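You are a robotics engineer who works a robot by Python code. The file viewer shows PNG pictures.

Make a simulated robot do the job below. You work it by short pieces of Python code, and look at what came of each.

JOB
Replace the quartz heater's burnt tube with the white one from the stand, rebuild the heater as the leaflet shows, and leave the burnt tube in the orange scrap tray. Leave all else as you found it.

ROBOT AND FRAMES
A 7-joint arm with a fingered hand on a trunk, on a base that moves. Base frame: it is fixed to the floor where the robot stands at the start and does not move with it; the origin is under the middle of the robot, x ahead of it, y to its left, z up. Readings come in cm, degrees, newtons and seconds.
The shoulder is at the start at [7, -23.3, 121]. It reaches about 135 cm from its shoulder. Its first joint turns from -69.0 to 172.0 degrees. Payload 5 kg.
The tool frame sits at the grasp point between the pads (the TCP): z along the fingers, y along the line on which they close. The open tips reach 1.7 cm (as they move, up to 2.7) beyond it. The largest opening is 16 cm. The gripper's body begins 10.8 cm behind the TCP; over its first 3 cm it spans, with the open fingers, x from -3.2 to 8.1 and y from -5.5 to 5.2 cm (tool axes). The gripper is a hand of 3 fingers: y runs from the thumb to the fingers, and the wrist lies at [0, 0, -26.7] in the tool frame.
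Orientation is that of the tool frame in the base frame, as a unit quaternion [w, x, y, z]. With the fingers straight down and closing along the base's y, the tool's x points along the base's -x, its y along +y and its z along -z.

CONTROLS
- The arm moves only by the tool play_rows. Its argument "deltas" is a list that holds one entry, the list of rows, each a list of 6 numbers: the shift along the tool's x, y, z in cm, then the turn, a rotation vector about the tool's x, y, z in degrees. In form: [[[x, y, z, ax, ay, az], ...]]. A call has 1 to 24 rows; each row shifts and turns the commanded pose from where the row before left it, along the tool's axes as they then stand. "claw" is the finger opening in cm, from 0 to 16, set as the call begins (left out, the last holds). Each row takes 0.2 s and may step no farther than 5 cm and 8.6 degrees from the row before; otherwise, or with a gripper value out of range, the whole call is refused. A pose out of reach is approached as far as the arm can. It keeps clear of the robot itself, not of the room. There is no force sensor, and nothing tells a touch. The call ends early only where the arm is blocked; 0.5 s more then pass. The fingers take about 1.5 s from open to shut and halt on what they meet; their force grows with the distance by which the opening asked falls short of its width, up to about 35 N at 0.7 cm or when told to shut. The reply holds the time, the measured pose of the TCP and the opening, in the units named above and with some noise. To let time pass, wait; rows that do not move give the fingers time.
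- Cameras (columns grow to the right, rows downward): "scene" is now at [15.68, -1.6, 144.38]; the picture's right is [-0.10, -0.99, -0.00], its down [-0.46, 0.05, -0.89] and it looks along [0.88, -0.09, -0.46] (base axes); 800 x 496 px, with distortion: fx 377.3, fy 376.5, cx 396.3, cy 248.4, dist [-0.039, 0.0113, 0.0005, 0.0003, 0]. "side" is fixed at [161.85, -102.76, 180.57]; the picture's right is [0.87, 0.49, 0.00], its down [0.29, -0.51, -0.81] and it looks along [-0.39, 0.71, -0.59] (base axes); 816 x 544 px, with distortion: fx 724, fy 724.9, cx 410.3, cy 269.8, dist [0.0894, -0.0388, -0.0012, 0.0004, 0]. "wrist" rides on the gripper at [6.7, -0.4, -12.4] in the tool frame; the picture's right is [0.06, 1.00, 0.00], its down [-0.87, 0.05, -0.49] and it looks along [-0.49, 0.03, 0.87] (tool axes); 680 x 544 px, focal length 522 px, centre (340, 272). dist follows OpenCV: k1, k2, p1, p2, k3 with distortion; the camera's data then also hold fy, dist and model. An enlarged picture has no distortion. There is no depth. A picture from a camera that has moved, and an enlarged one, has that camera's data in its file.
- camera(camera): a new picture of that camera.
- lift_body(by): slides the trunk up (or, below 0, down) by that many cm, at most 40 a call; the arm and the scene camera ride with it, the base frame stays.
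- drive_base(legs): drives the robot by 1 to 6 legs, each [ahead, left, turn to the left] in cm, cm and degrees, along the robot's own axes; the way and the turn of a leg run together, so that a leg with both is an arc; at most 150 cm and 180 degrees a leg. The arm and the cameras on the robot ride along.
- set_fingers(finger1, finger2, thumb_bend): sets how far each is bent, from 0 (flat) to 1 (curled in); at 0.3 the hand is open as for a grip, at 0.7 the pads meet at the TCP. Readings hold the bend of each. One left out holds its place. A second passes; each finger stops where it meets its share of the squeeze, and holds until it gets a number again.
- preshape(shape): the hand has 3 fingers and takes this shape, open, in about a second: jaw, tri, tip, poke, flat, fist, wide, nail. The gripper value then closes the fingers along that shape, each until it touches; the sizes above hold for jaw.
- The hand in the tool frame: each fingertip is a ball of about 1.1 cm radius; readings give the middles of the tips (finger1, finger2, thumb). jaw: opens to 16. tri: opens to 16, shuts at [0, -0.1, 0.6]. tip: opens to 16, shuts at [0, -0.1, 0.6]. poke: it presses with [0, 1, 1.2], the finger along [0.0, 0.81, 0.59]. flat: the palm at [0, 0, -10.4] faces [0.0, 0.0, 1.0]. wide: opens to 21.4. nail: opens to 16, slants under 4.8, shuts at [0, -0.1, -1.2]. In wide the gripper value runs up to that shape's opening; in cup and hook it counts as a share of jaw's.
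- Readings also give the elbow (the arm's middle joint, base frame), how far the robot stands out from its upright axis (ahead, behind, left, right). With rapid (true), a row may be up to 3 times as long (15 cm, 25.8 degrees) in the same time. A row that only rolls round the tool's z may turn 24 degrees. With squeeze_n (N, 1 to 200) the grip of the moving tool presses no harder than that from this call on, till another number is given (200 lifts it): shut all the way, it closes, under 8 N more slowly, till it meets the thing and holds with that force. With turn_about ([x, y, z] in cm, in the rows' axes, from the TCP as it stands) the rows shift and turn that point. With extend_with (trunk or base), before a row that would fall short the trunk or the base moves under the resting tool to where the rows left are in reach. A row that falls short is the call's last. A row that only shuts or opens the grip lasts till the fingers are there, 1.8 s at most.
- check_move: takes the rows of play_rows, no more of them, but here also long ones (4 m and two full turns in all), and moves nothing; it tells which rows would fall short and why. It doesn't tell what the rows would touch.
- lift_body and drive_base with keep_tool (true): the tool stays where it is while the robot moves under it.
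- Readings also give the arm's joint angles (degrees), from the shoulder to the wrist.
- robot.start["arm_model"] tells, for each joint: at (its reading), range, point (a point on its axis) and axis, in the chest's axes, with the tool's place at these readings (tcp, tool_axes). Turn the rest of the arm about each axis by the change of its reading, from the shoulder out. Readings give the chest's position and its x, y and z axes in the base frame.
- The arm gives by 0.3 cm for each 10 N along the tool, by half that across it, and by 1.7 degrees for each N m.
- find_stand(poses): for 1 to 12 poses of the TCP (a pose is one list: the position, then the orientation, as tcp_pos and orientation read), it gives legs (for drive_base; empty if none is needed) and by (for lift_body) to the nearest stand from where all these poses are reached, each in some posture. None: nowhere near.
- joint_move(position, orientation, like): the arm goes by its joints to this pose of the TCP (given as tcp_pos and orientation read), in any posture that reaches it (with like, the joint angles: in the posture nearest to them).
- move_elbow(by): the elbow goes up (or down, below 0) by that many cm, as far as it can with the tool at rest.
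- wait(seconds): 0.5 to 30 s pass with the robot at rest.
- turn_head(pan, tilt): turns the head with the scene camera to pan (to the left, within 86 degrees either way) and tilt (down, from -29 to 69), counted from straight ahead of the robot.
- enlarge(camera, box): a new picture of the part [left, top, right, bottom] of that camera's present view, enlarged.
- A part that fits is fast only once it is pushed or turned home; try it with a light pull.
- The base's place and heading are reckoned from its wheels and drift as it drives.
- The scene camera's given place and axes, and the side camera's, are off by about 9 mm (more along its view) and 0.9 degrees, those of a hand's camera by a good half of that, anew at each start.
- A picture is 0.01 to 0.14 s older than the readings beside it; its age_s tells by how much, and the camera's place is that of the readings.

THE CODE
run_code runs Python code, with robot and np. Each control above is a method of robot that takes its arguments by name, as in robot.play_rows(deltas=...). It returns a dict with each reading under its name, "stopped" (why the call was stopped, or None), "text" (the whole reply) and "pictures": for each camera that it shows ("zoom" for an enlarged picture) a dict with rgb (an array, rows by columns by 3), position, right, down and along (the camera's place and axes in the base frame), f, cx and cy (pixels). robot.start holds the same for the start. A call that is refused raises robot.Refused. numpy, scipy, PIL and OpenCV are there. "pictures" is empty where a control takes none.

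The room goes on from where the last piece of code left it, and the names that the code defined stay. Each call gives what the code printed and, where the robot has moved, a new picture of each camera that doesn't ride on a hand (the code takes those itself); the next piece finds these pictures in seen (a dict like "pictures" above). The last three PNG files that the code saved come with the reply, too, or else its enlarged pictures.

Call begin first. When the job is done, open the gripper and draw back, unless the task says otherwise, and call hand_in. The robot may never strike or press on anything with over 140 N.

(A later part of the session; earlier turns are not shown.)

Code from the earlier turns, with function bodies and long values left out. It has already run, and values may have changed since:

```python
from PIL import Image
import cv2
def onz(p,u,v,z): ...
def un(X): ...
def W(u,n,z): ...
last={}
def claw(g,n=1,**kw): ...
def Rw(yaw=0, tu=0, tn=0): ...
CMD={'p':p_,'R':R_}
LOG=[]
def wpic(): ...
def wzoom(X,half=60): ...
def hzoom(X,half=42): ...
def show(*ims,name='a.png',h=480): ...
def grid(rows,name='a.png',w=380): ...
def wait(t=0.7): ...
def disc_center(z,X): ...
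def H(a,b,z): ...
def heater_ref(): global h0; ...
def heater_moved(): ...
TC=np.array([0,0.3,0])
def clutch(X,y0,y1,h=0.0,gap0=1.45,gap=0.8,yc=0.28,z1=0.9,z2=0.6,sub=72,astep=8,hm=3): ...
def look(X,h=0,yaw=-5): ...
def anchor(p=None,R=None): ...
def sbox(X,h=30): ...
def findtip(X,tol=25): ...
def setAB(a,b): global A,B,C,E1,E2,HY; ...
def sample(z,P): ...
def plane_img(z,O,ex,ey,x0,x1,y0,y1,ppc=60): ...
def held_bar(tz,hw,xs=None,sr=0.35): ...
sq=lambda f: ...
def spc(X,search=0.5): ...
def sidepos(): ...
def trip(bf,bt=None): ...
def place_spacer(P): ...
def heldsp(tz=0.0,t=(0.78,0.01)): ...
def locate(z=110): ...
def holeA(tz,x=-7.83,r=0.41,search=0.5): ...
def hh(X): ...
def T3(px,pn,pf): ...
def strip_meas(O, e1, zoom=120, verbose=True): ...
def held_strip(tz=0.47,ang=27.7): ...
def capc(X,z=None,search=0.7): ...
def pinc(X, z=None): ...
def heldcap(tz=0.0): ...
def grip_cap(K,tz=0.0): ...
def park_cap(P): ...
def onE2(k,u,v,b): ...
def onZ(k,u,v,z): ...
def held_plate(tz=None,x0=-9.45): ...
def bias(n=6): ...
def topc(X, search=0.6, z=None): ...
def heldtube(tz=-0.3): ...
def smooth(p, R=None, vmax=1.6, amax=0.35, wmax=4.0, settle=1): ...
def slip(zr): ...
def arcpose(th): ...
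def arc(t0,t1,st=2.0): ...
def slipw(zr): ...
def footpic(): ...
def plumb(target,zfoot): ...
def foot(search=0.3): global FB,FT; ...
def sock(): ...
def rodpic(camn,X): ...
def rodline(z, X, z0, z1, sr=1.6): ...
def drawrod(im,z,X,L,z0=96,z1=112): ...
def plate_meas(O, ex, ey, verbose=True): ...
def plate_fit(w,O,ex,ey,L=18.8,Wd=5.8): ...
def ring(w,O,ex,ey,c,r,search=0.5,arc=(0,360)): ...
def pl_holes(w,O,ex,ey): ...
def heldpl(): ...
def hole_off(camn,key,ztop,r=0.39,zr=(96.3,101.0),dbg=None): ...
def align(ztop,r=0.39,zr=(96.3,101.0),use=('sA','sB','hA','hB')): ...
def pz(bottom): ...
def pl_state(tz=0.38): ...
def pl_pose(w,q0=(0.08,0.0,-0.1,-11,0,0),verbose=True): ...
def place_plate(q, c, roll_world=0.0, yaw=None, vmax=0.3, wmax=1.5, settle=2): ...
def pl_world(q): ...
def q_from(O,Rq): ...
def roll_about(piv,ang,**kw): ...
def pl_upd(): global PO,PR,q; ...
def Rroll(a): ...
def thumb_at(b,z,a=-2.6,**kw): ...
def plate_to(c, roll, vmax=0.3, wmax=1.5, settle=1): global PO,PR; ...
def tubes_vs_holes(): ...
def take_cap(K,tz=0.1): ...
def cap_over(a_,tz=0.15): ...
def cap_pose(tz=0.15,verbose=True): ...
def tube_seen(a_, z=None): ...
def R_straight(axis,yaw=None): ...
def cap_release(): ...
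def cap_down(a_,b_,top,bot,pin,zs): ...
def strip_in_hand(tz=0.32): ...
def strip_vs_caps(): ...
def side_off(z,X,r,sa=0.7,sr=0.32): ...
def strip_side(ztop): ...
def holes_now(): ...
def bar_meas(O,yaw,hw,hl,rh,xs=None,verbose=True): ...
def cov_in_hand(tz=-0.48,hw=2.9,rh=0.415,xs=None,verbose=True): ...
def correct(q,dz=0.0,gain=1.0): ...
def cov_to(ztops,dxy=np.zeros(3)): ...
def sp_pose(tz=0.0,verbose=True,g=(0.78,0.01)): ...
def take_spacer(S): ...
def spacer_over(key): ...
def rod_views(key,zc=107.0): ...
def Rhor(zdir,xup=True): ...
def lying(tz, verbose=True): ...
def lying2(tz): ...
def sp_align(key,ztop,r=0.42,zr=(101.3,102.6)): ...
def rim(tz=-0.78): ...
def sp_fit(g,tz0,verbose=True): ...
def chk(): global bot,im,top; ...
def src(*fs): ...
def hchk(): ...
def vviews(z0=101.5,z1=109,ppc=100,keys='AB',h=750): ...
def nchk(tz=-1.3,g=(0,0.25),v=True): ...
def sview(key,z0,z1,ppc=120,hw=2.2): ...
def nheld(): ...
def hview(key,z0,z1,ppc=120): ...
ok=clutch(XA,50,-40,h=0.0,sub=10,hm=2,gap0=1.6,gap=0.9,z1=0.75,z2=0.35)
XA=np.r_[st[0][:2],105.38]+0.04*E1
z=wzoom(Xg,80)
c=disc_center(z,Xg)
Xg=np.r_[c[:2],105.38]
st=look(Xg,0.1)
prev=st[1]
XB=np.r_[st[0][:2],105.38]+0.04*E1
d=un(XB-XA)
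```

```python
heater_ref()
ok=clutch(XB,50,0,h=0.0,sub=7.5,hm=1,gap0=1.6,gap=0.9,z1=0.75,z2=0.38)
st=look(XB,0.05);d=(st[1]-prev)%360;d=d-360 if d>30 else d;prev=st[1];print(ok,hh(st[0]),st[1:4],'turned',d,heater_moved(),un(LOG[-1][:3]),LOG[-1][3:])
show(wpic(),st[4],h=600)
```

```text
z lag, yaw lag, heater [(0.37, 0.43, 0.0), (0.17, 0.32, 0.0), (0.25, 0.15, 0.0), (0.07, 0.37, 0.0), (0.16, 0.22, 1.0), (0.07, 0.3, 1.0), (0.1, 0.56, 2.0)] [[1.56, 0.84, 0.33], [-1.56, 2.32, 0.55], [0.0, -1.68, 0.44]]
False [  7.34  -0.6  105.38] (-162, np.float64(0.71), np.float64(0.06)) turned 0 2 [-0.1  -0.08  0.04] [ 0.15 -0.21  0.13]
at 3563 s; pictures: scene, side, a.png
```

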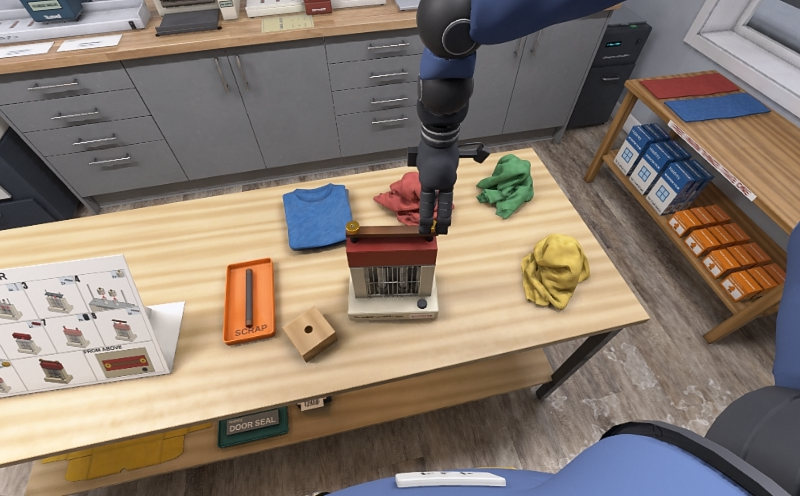

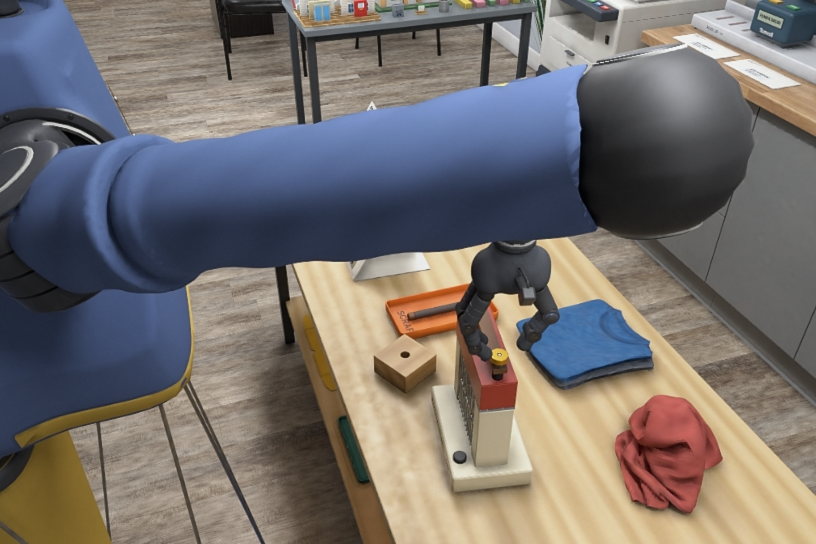

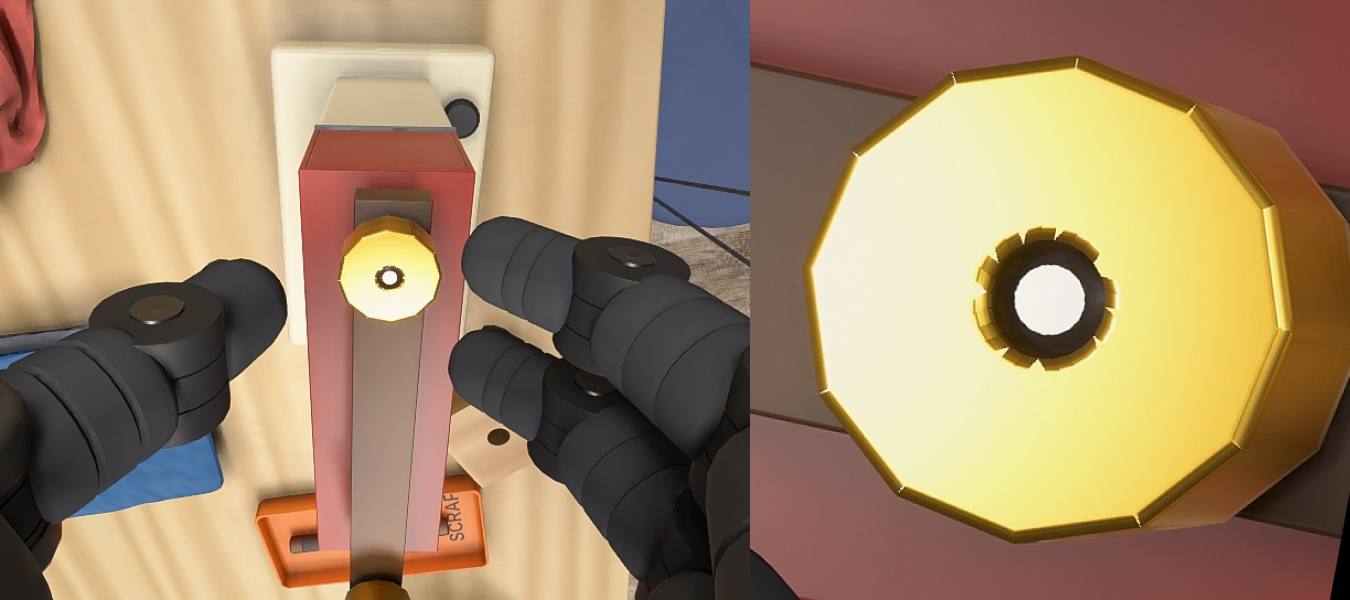

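```python
smooth(np.r_[CMD['p'][:2],116],vmax=2.5,amax=0.8)
claw(10,2)
smooth(W(90,66,122),Rw(0),vmax=3,amax=0.8,settle=2)
s0=robot.start['pictures']['side']['rgb'];s1=robot.camera(camera='side')['pictures']['side']['rgb']
crop=lambda a: cv2.resize(a[190:544,280:780],None,fx=1.8,fy=1.8,interpolation=cv2.INTER_CUBIC)
Image.fromarray(np.hstack([crop(s0),crop(s1)])).save('cmp.png')
lf=robot.enlarge(camera='scene',box=[0,235,215,400])['pictures']['zoom']
ht=hzoom(H(0,0,93),75)
show(lf,ht,name='b.png',h=620)
```

```text
at 3570 s; pictures: scene, side, cmp.png, b.png
```

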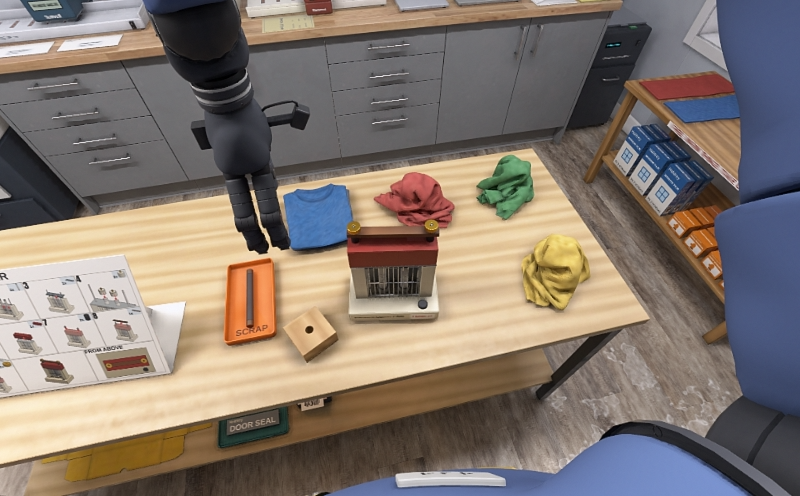

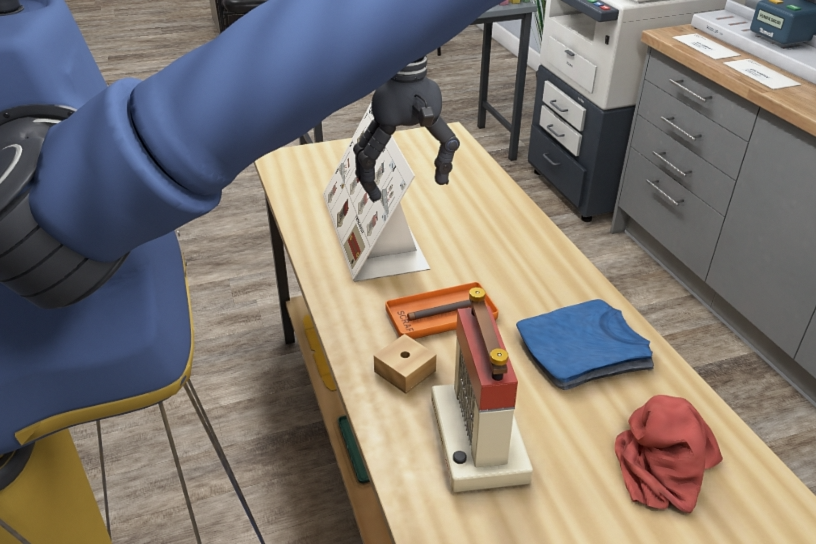

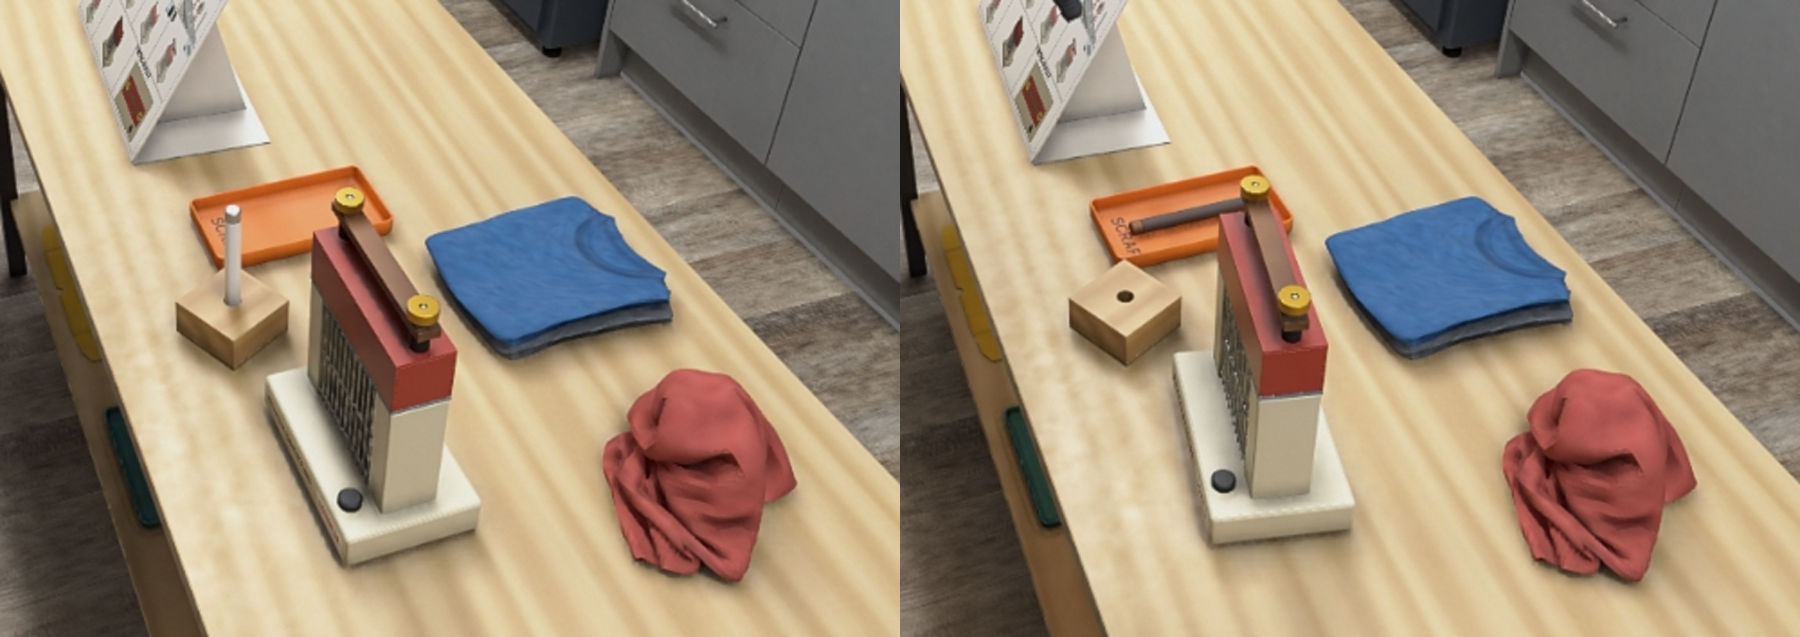

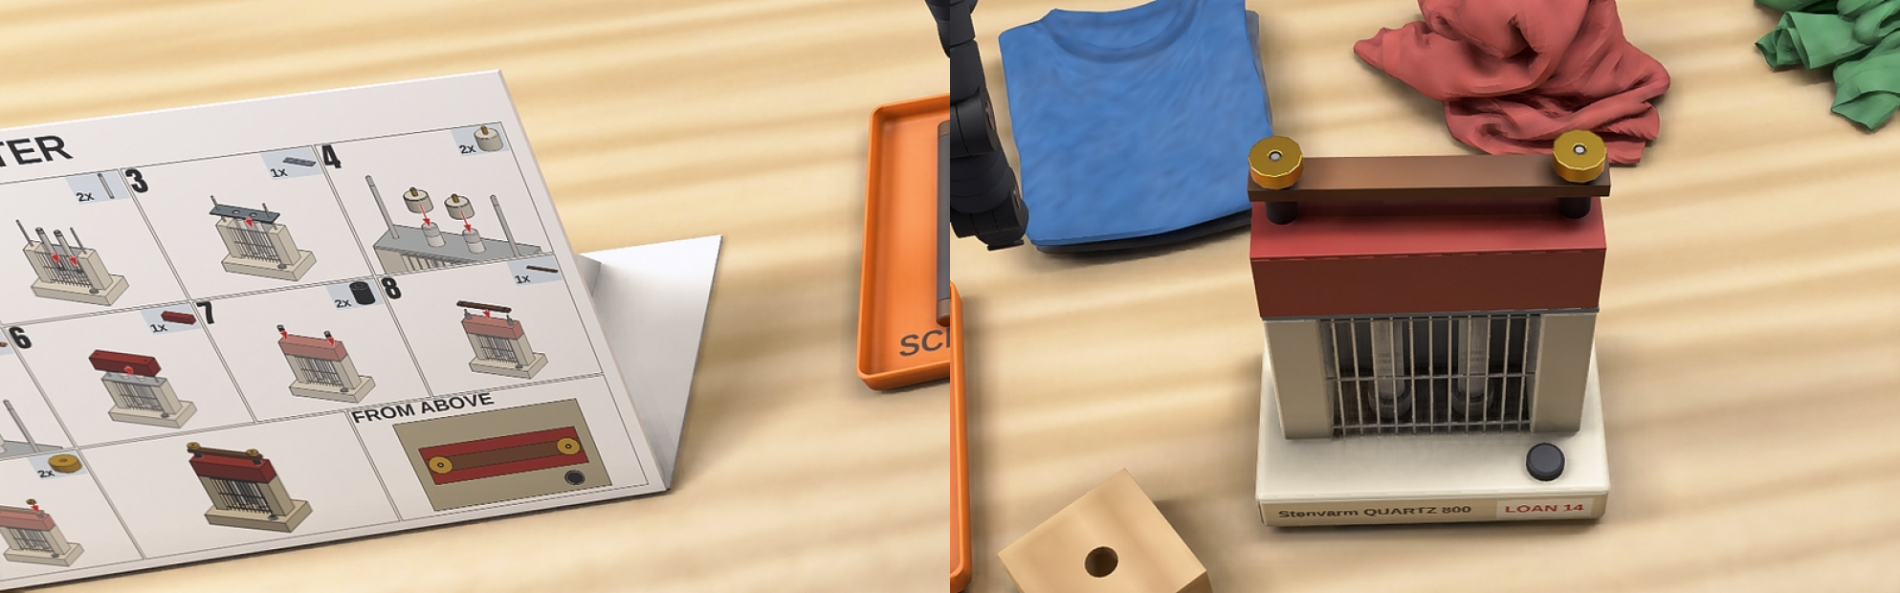

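```python
S=robot.camera(camera='side')['pictures']['side']
def P(x,y,z): return un(onz(S,280+x/1.8,190+y/1.8,z))
a0,b0,a1,b1=P(350,198,106.6),P(423,305,106.7),P(355,184,106.6),P(394,295,106.7)
ang=lambda a,b: np.degrees(np.arctan2(*(b-a)[1::-1]))
print(a0,b0,a1,b1,np.linalg.norm(b0-a0),np.linalg.norm(b1-a1))
print('heater shift',((a1+b1)-(a0+b0))/2,'turn',ang(a1,b1)-ang(a0,b0),ang(a0,b0),ang(a1,b1))
print('base corners',P(347,543,80.5),P(313,518,80.5),P(479,505,80.5),P(452,506,80.5))
print('stand',P(236,341,81.8),P(225,337,81.8),P(177,304,81.8),P(169,299,81.8))
Image.fromarray(np.hstack([cv2.resize(a[320:400,360:450],None,fx=8,fy=8,interpolation=cv2.INTER_CUBIC) for a in (s0,S['rgb'])])).save('a.png')
```

```text
[103.94  72.46 106.6 ] [119.01  72.59 106.7 ] [102.17  73.71 106.6 ] [117.16  70.84 106.7 ] 15.069596925759939 15.262889043094315
heater shift [-1.81 -0.25  0.  ] turn -11.331781802213595 0.4978866775602777 -10.833895124653317
base corners [120.6   66.56  80.5 ] [117.06  64.63  80.5 ] [120.58  79.96  80.5 ] [119.89  77.51  80.5 ]
stand [94.16 64.82 81.8 ] [93.22 63.9  81.8 ] [86.67 60.5  81.8 ] [85.62 59.89 81.8 ]
at 3570 s; pictures: a.png
```

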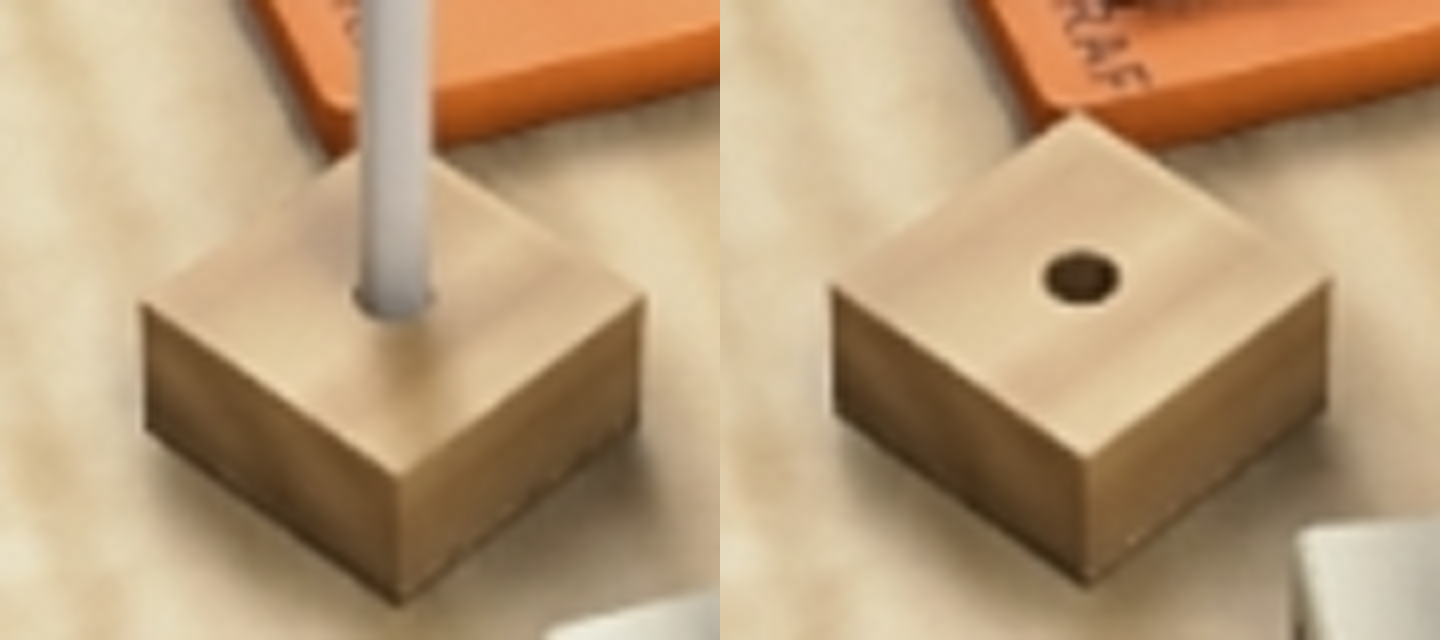

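```python
claw(16,2)
smooth(W(80,58,126),Rw(0),vmax=3,amax=0.8,settle=2);wait(3)
a=hzoom(H(-0.2,-1,87),40);b=hzoom(W(75,78,78),60);c=sbox(H(0,0,100),55)
ia=(255*(a['rgb']/255.)**0.6).astype(np.uint8)
grid([[ia,b],[c,hzoom(H(0,0,102),42)]],w=800)
print(last['r']['text'])
```

```text
time: 3577.0
tcp_pos: [98.07, -10.69, 126.01]
orientation: [0.0, 0.933, -0.359, 0.001]
finger_gap: 15.9
shape: jaw
bend: [0.3, 0.3, 0.3]
fingertips: [[1.5, 9.1, 0.63], [-1.53, 8.95, 0.61], [0.01, -9.23, 0.38]]
joint angles: [125.0, 2.5, -96.7, 120.5, -67.0, 27.2, 30.3]
elbow: [132.62, -34.04, 174.33]
trunk travel left (down, up): [-81.6, 12.4]
robot x, y, heading: [79.9, -57.66, 46.7]
stands out: [63.8, 28.0, 28.0, 31.4]
chest position: [80.55, -57.46, 142.47]
chest axes: [[0.6843, 0.7292, -0.0039], [-0.7292, 0.6843, 0.0012], [0.0036, 0.002, 1.0]]
head pan, tilt: [-12.0, 52.0]
at 3577 s; pictures: scene, side, a.png
```

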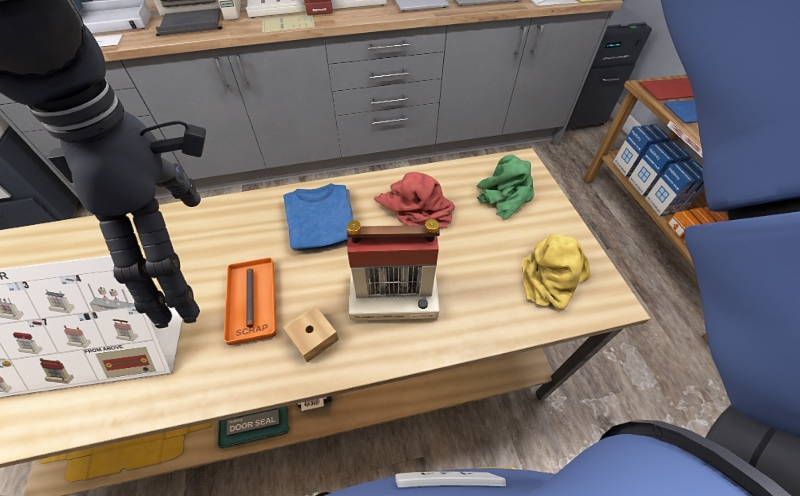

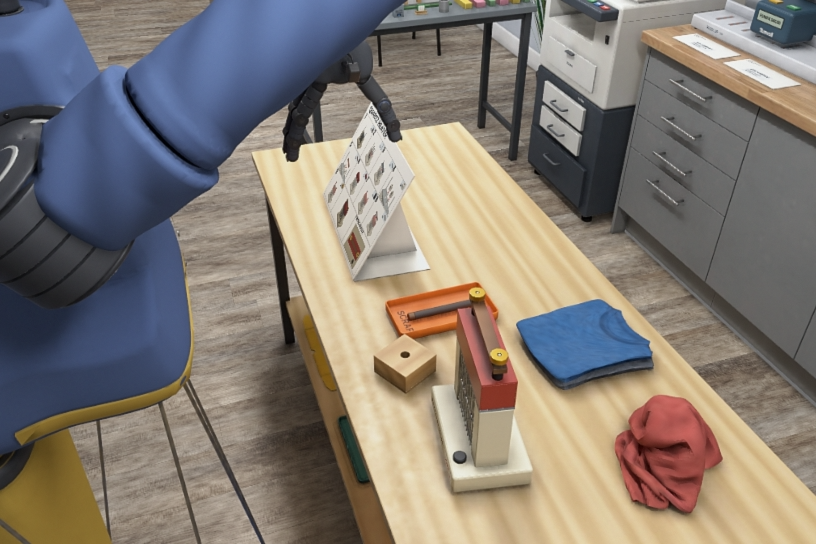

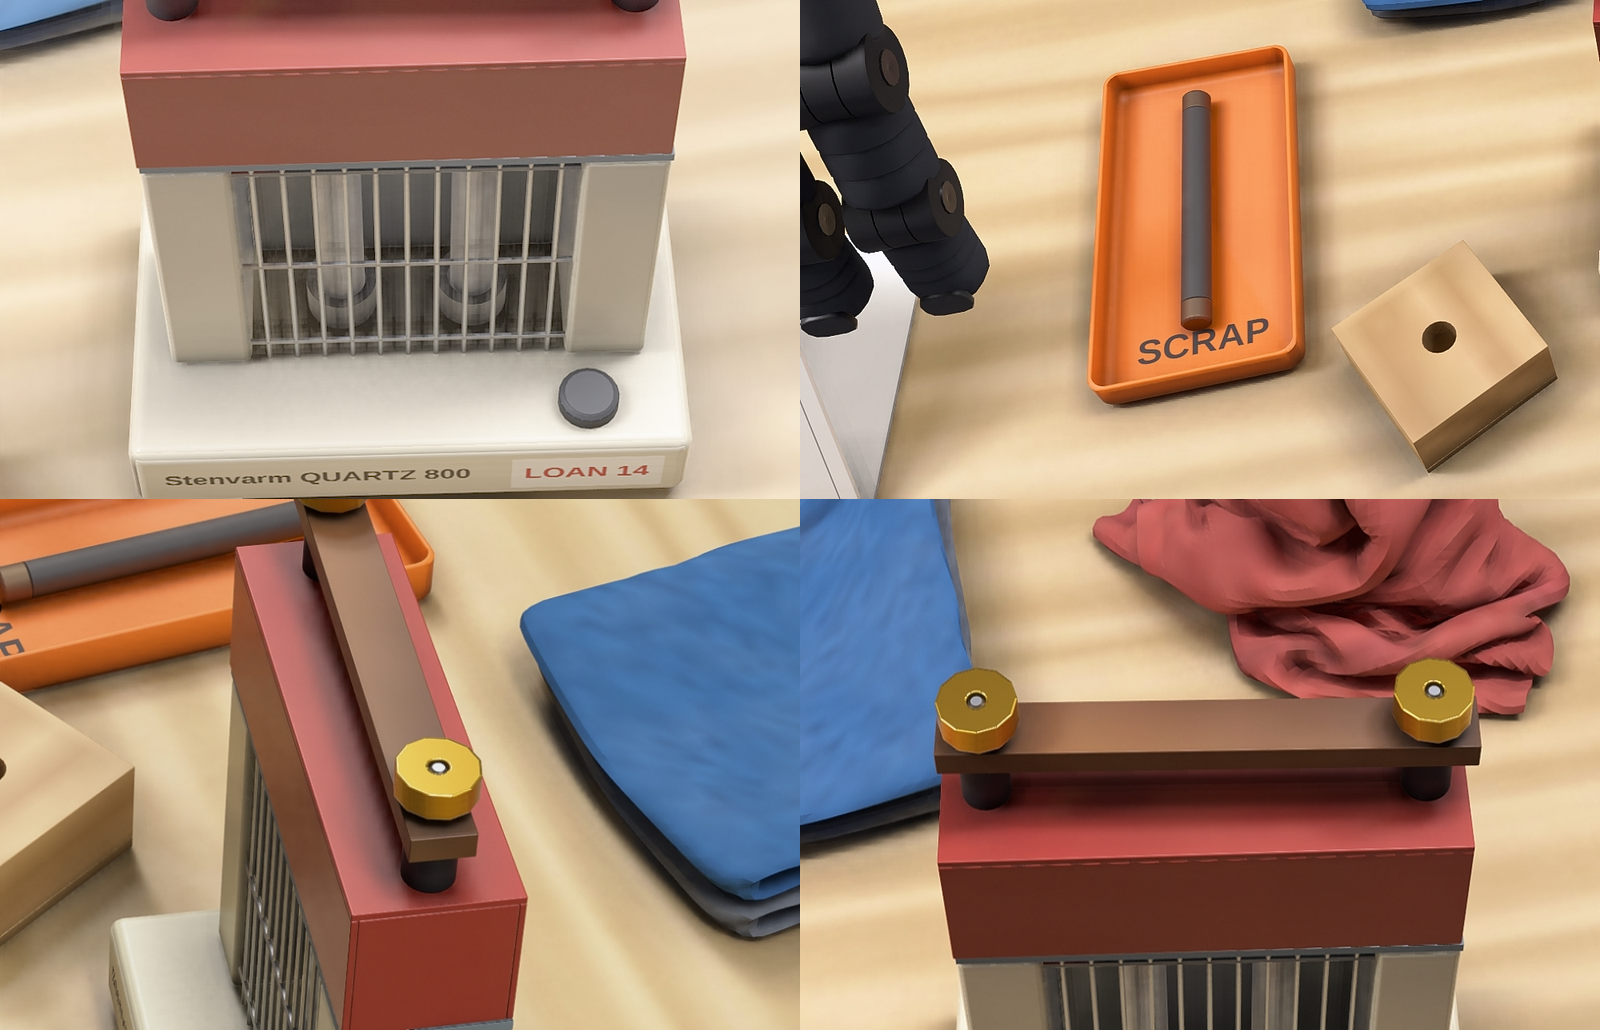

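Request:
hand_in()

```text
Handed in.
```

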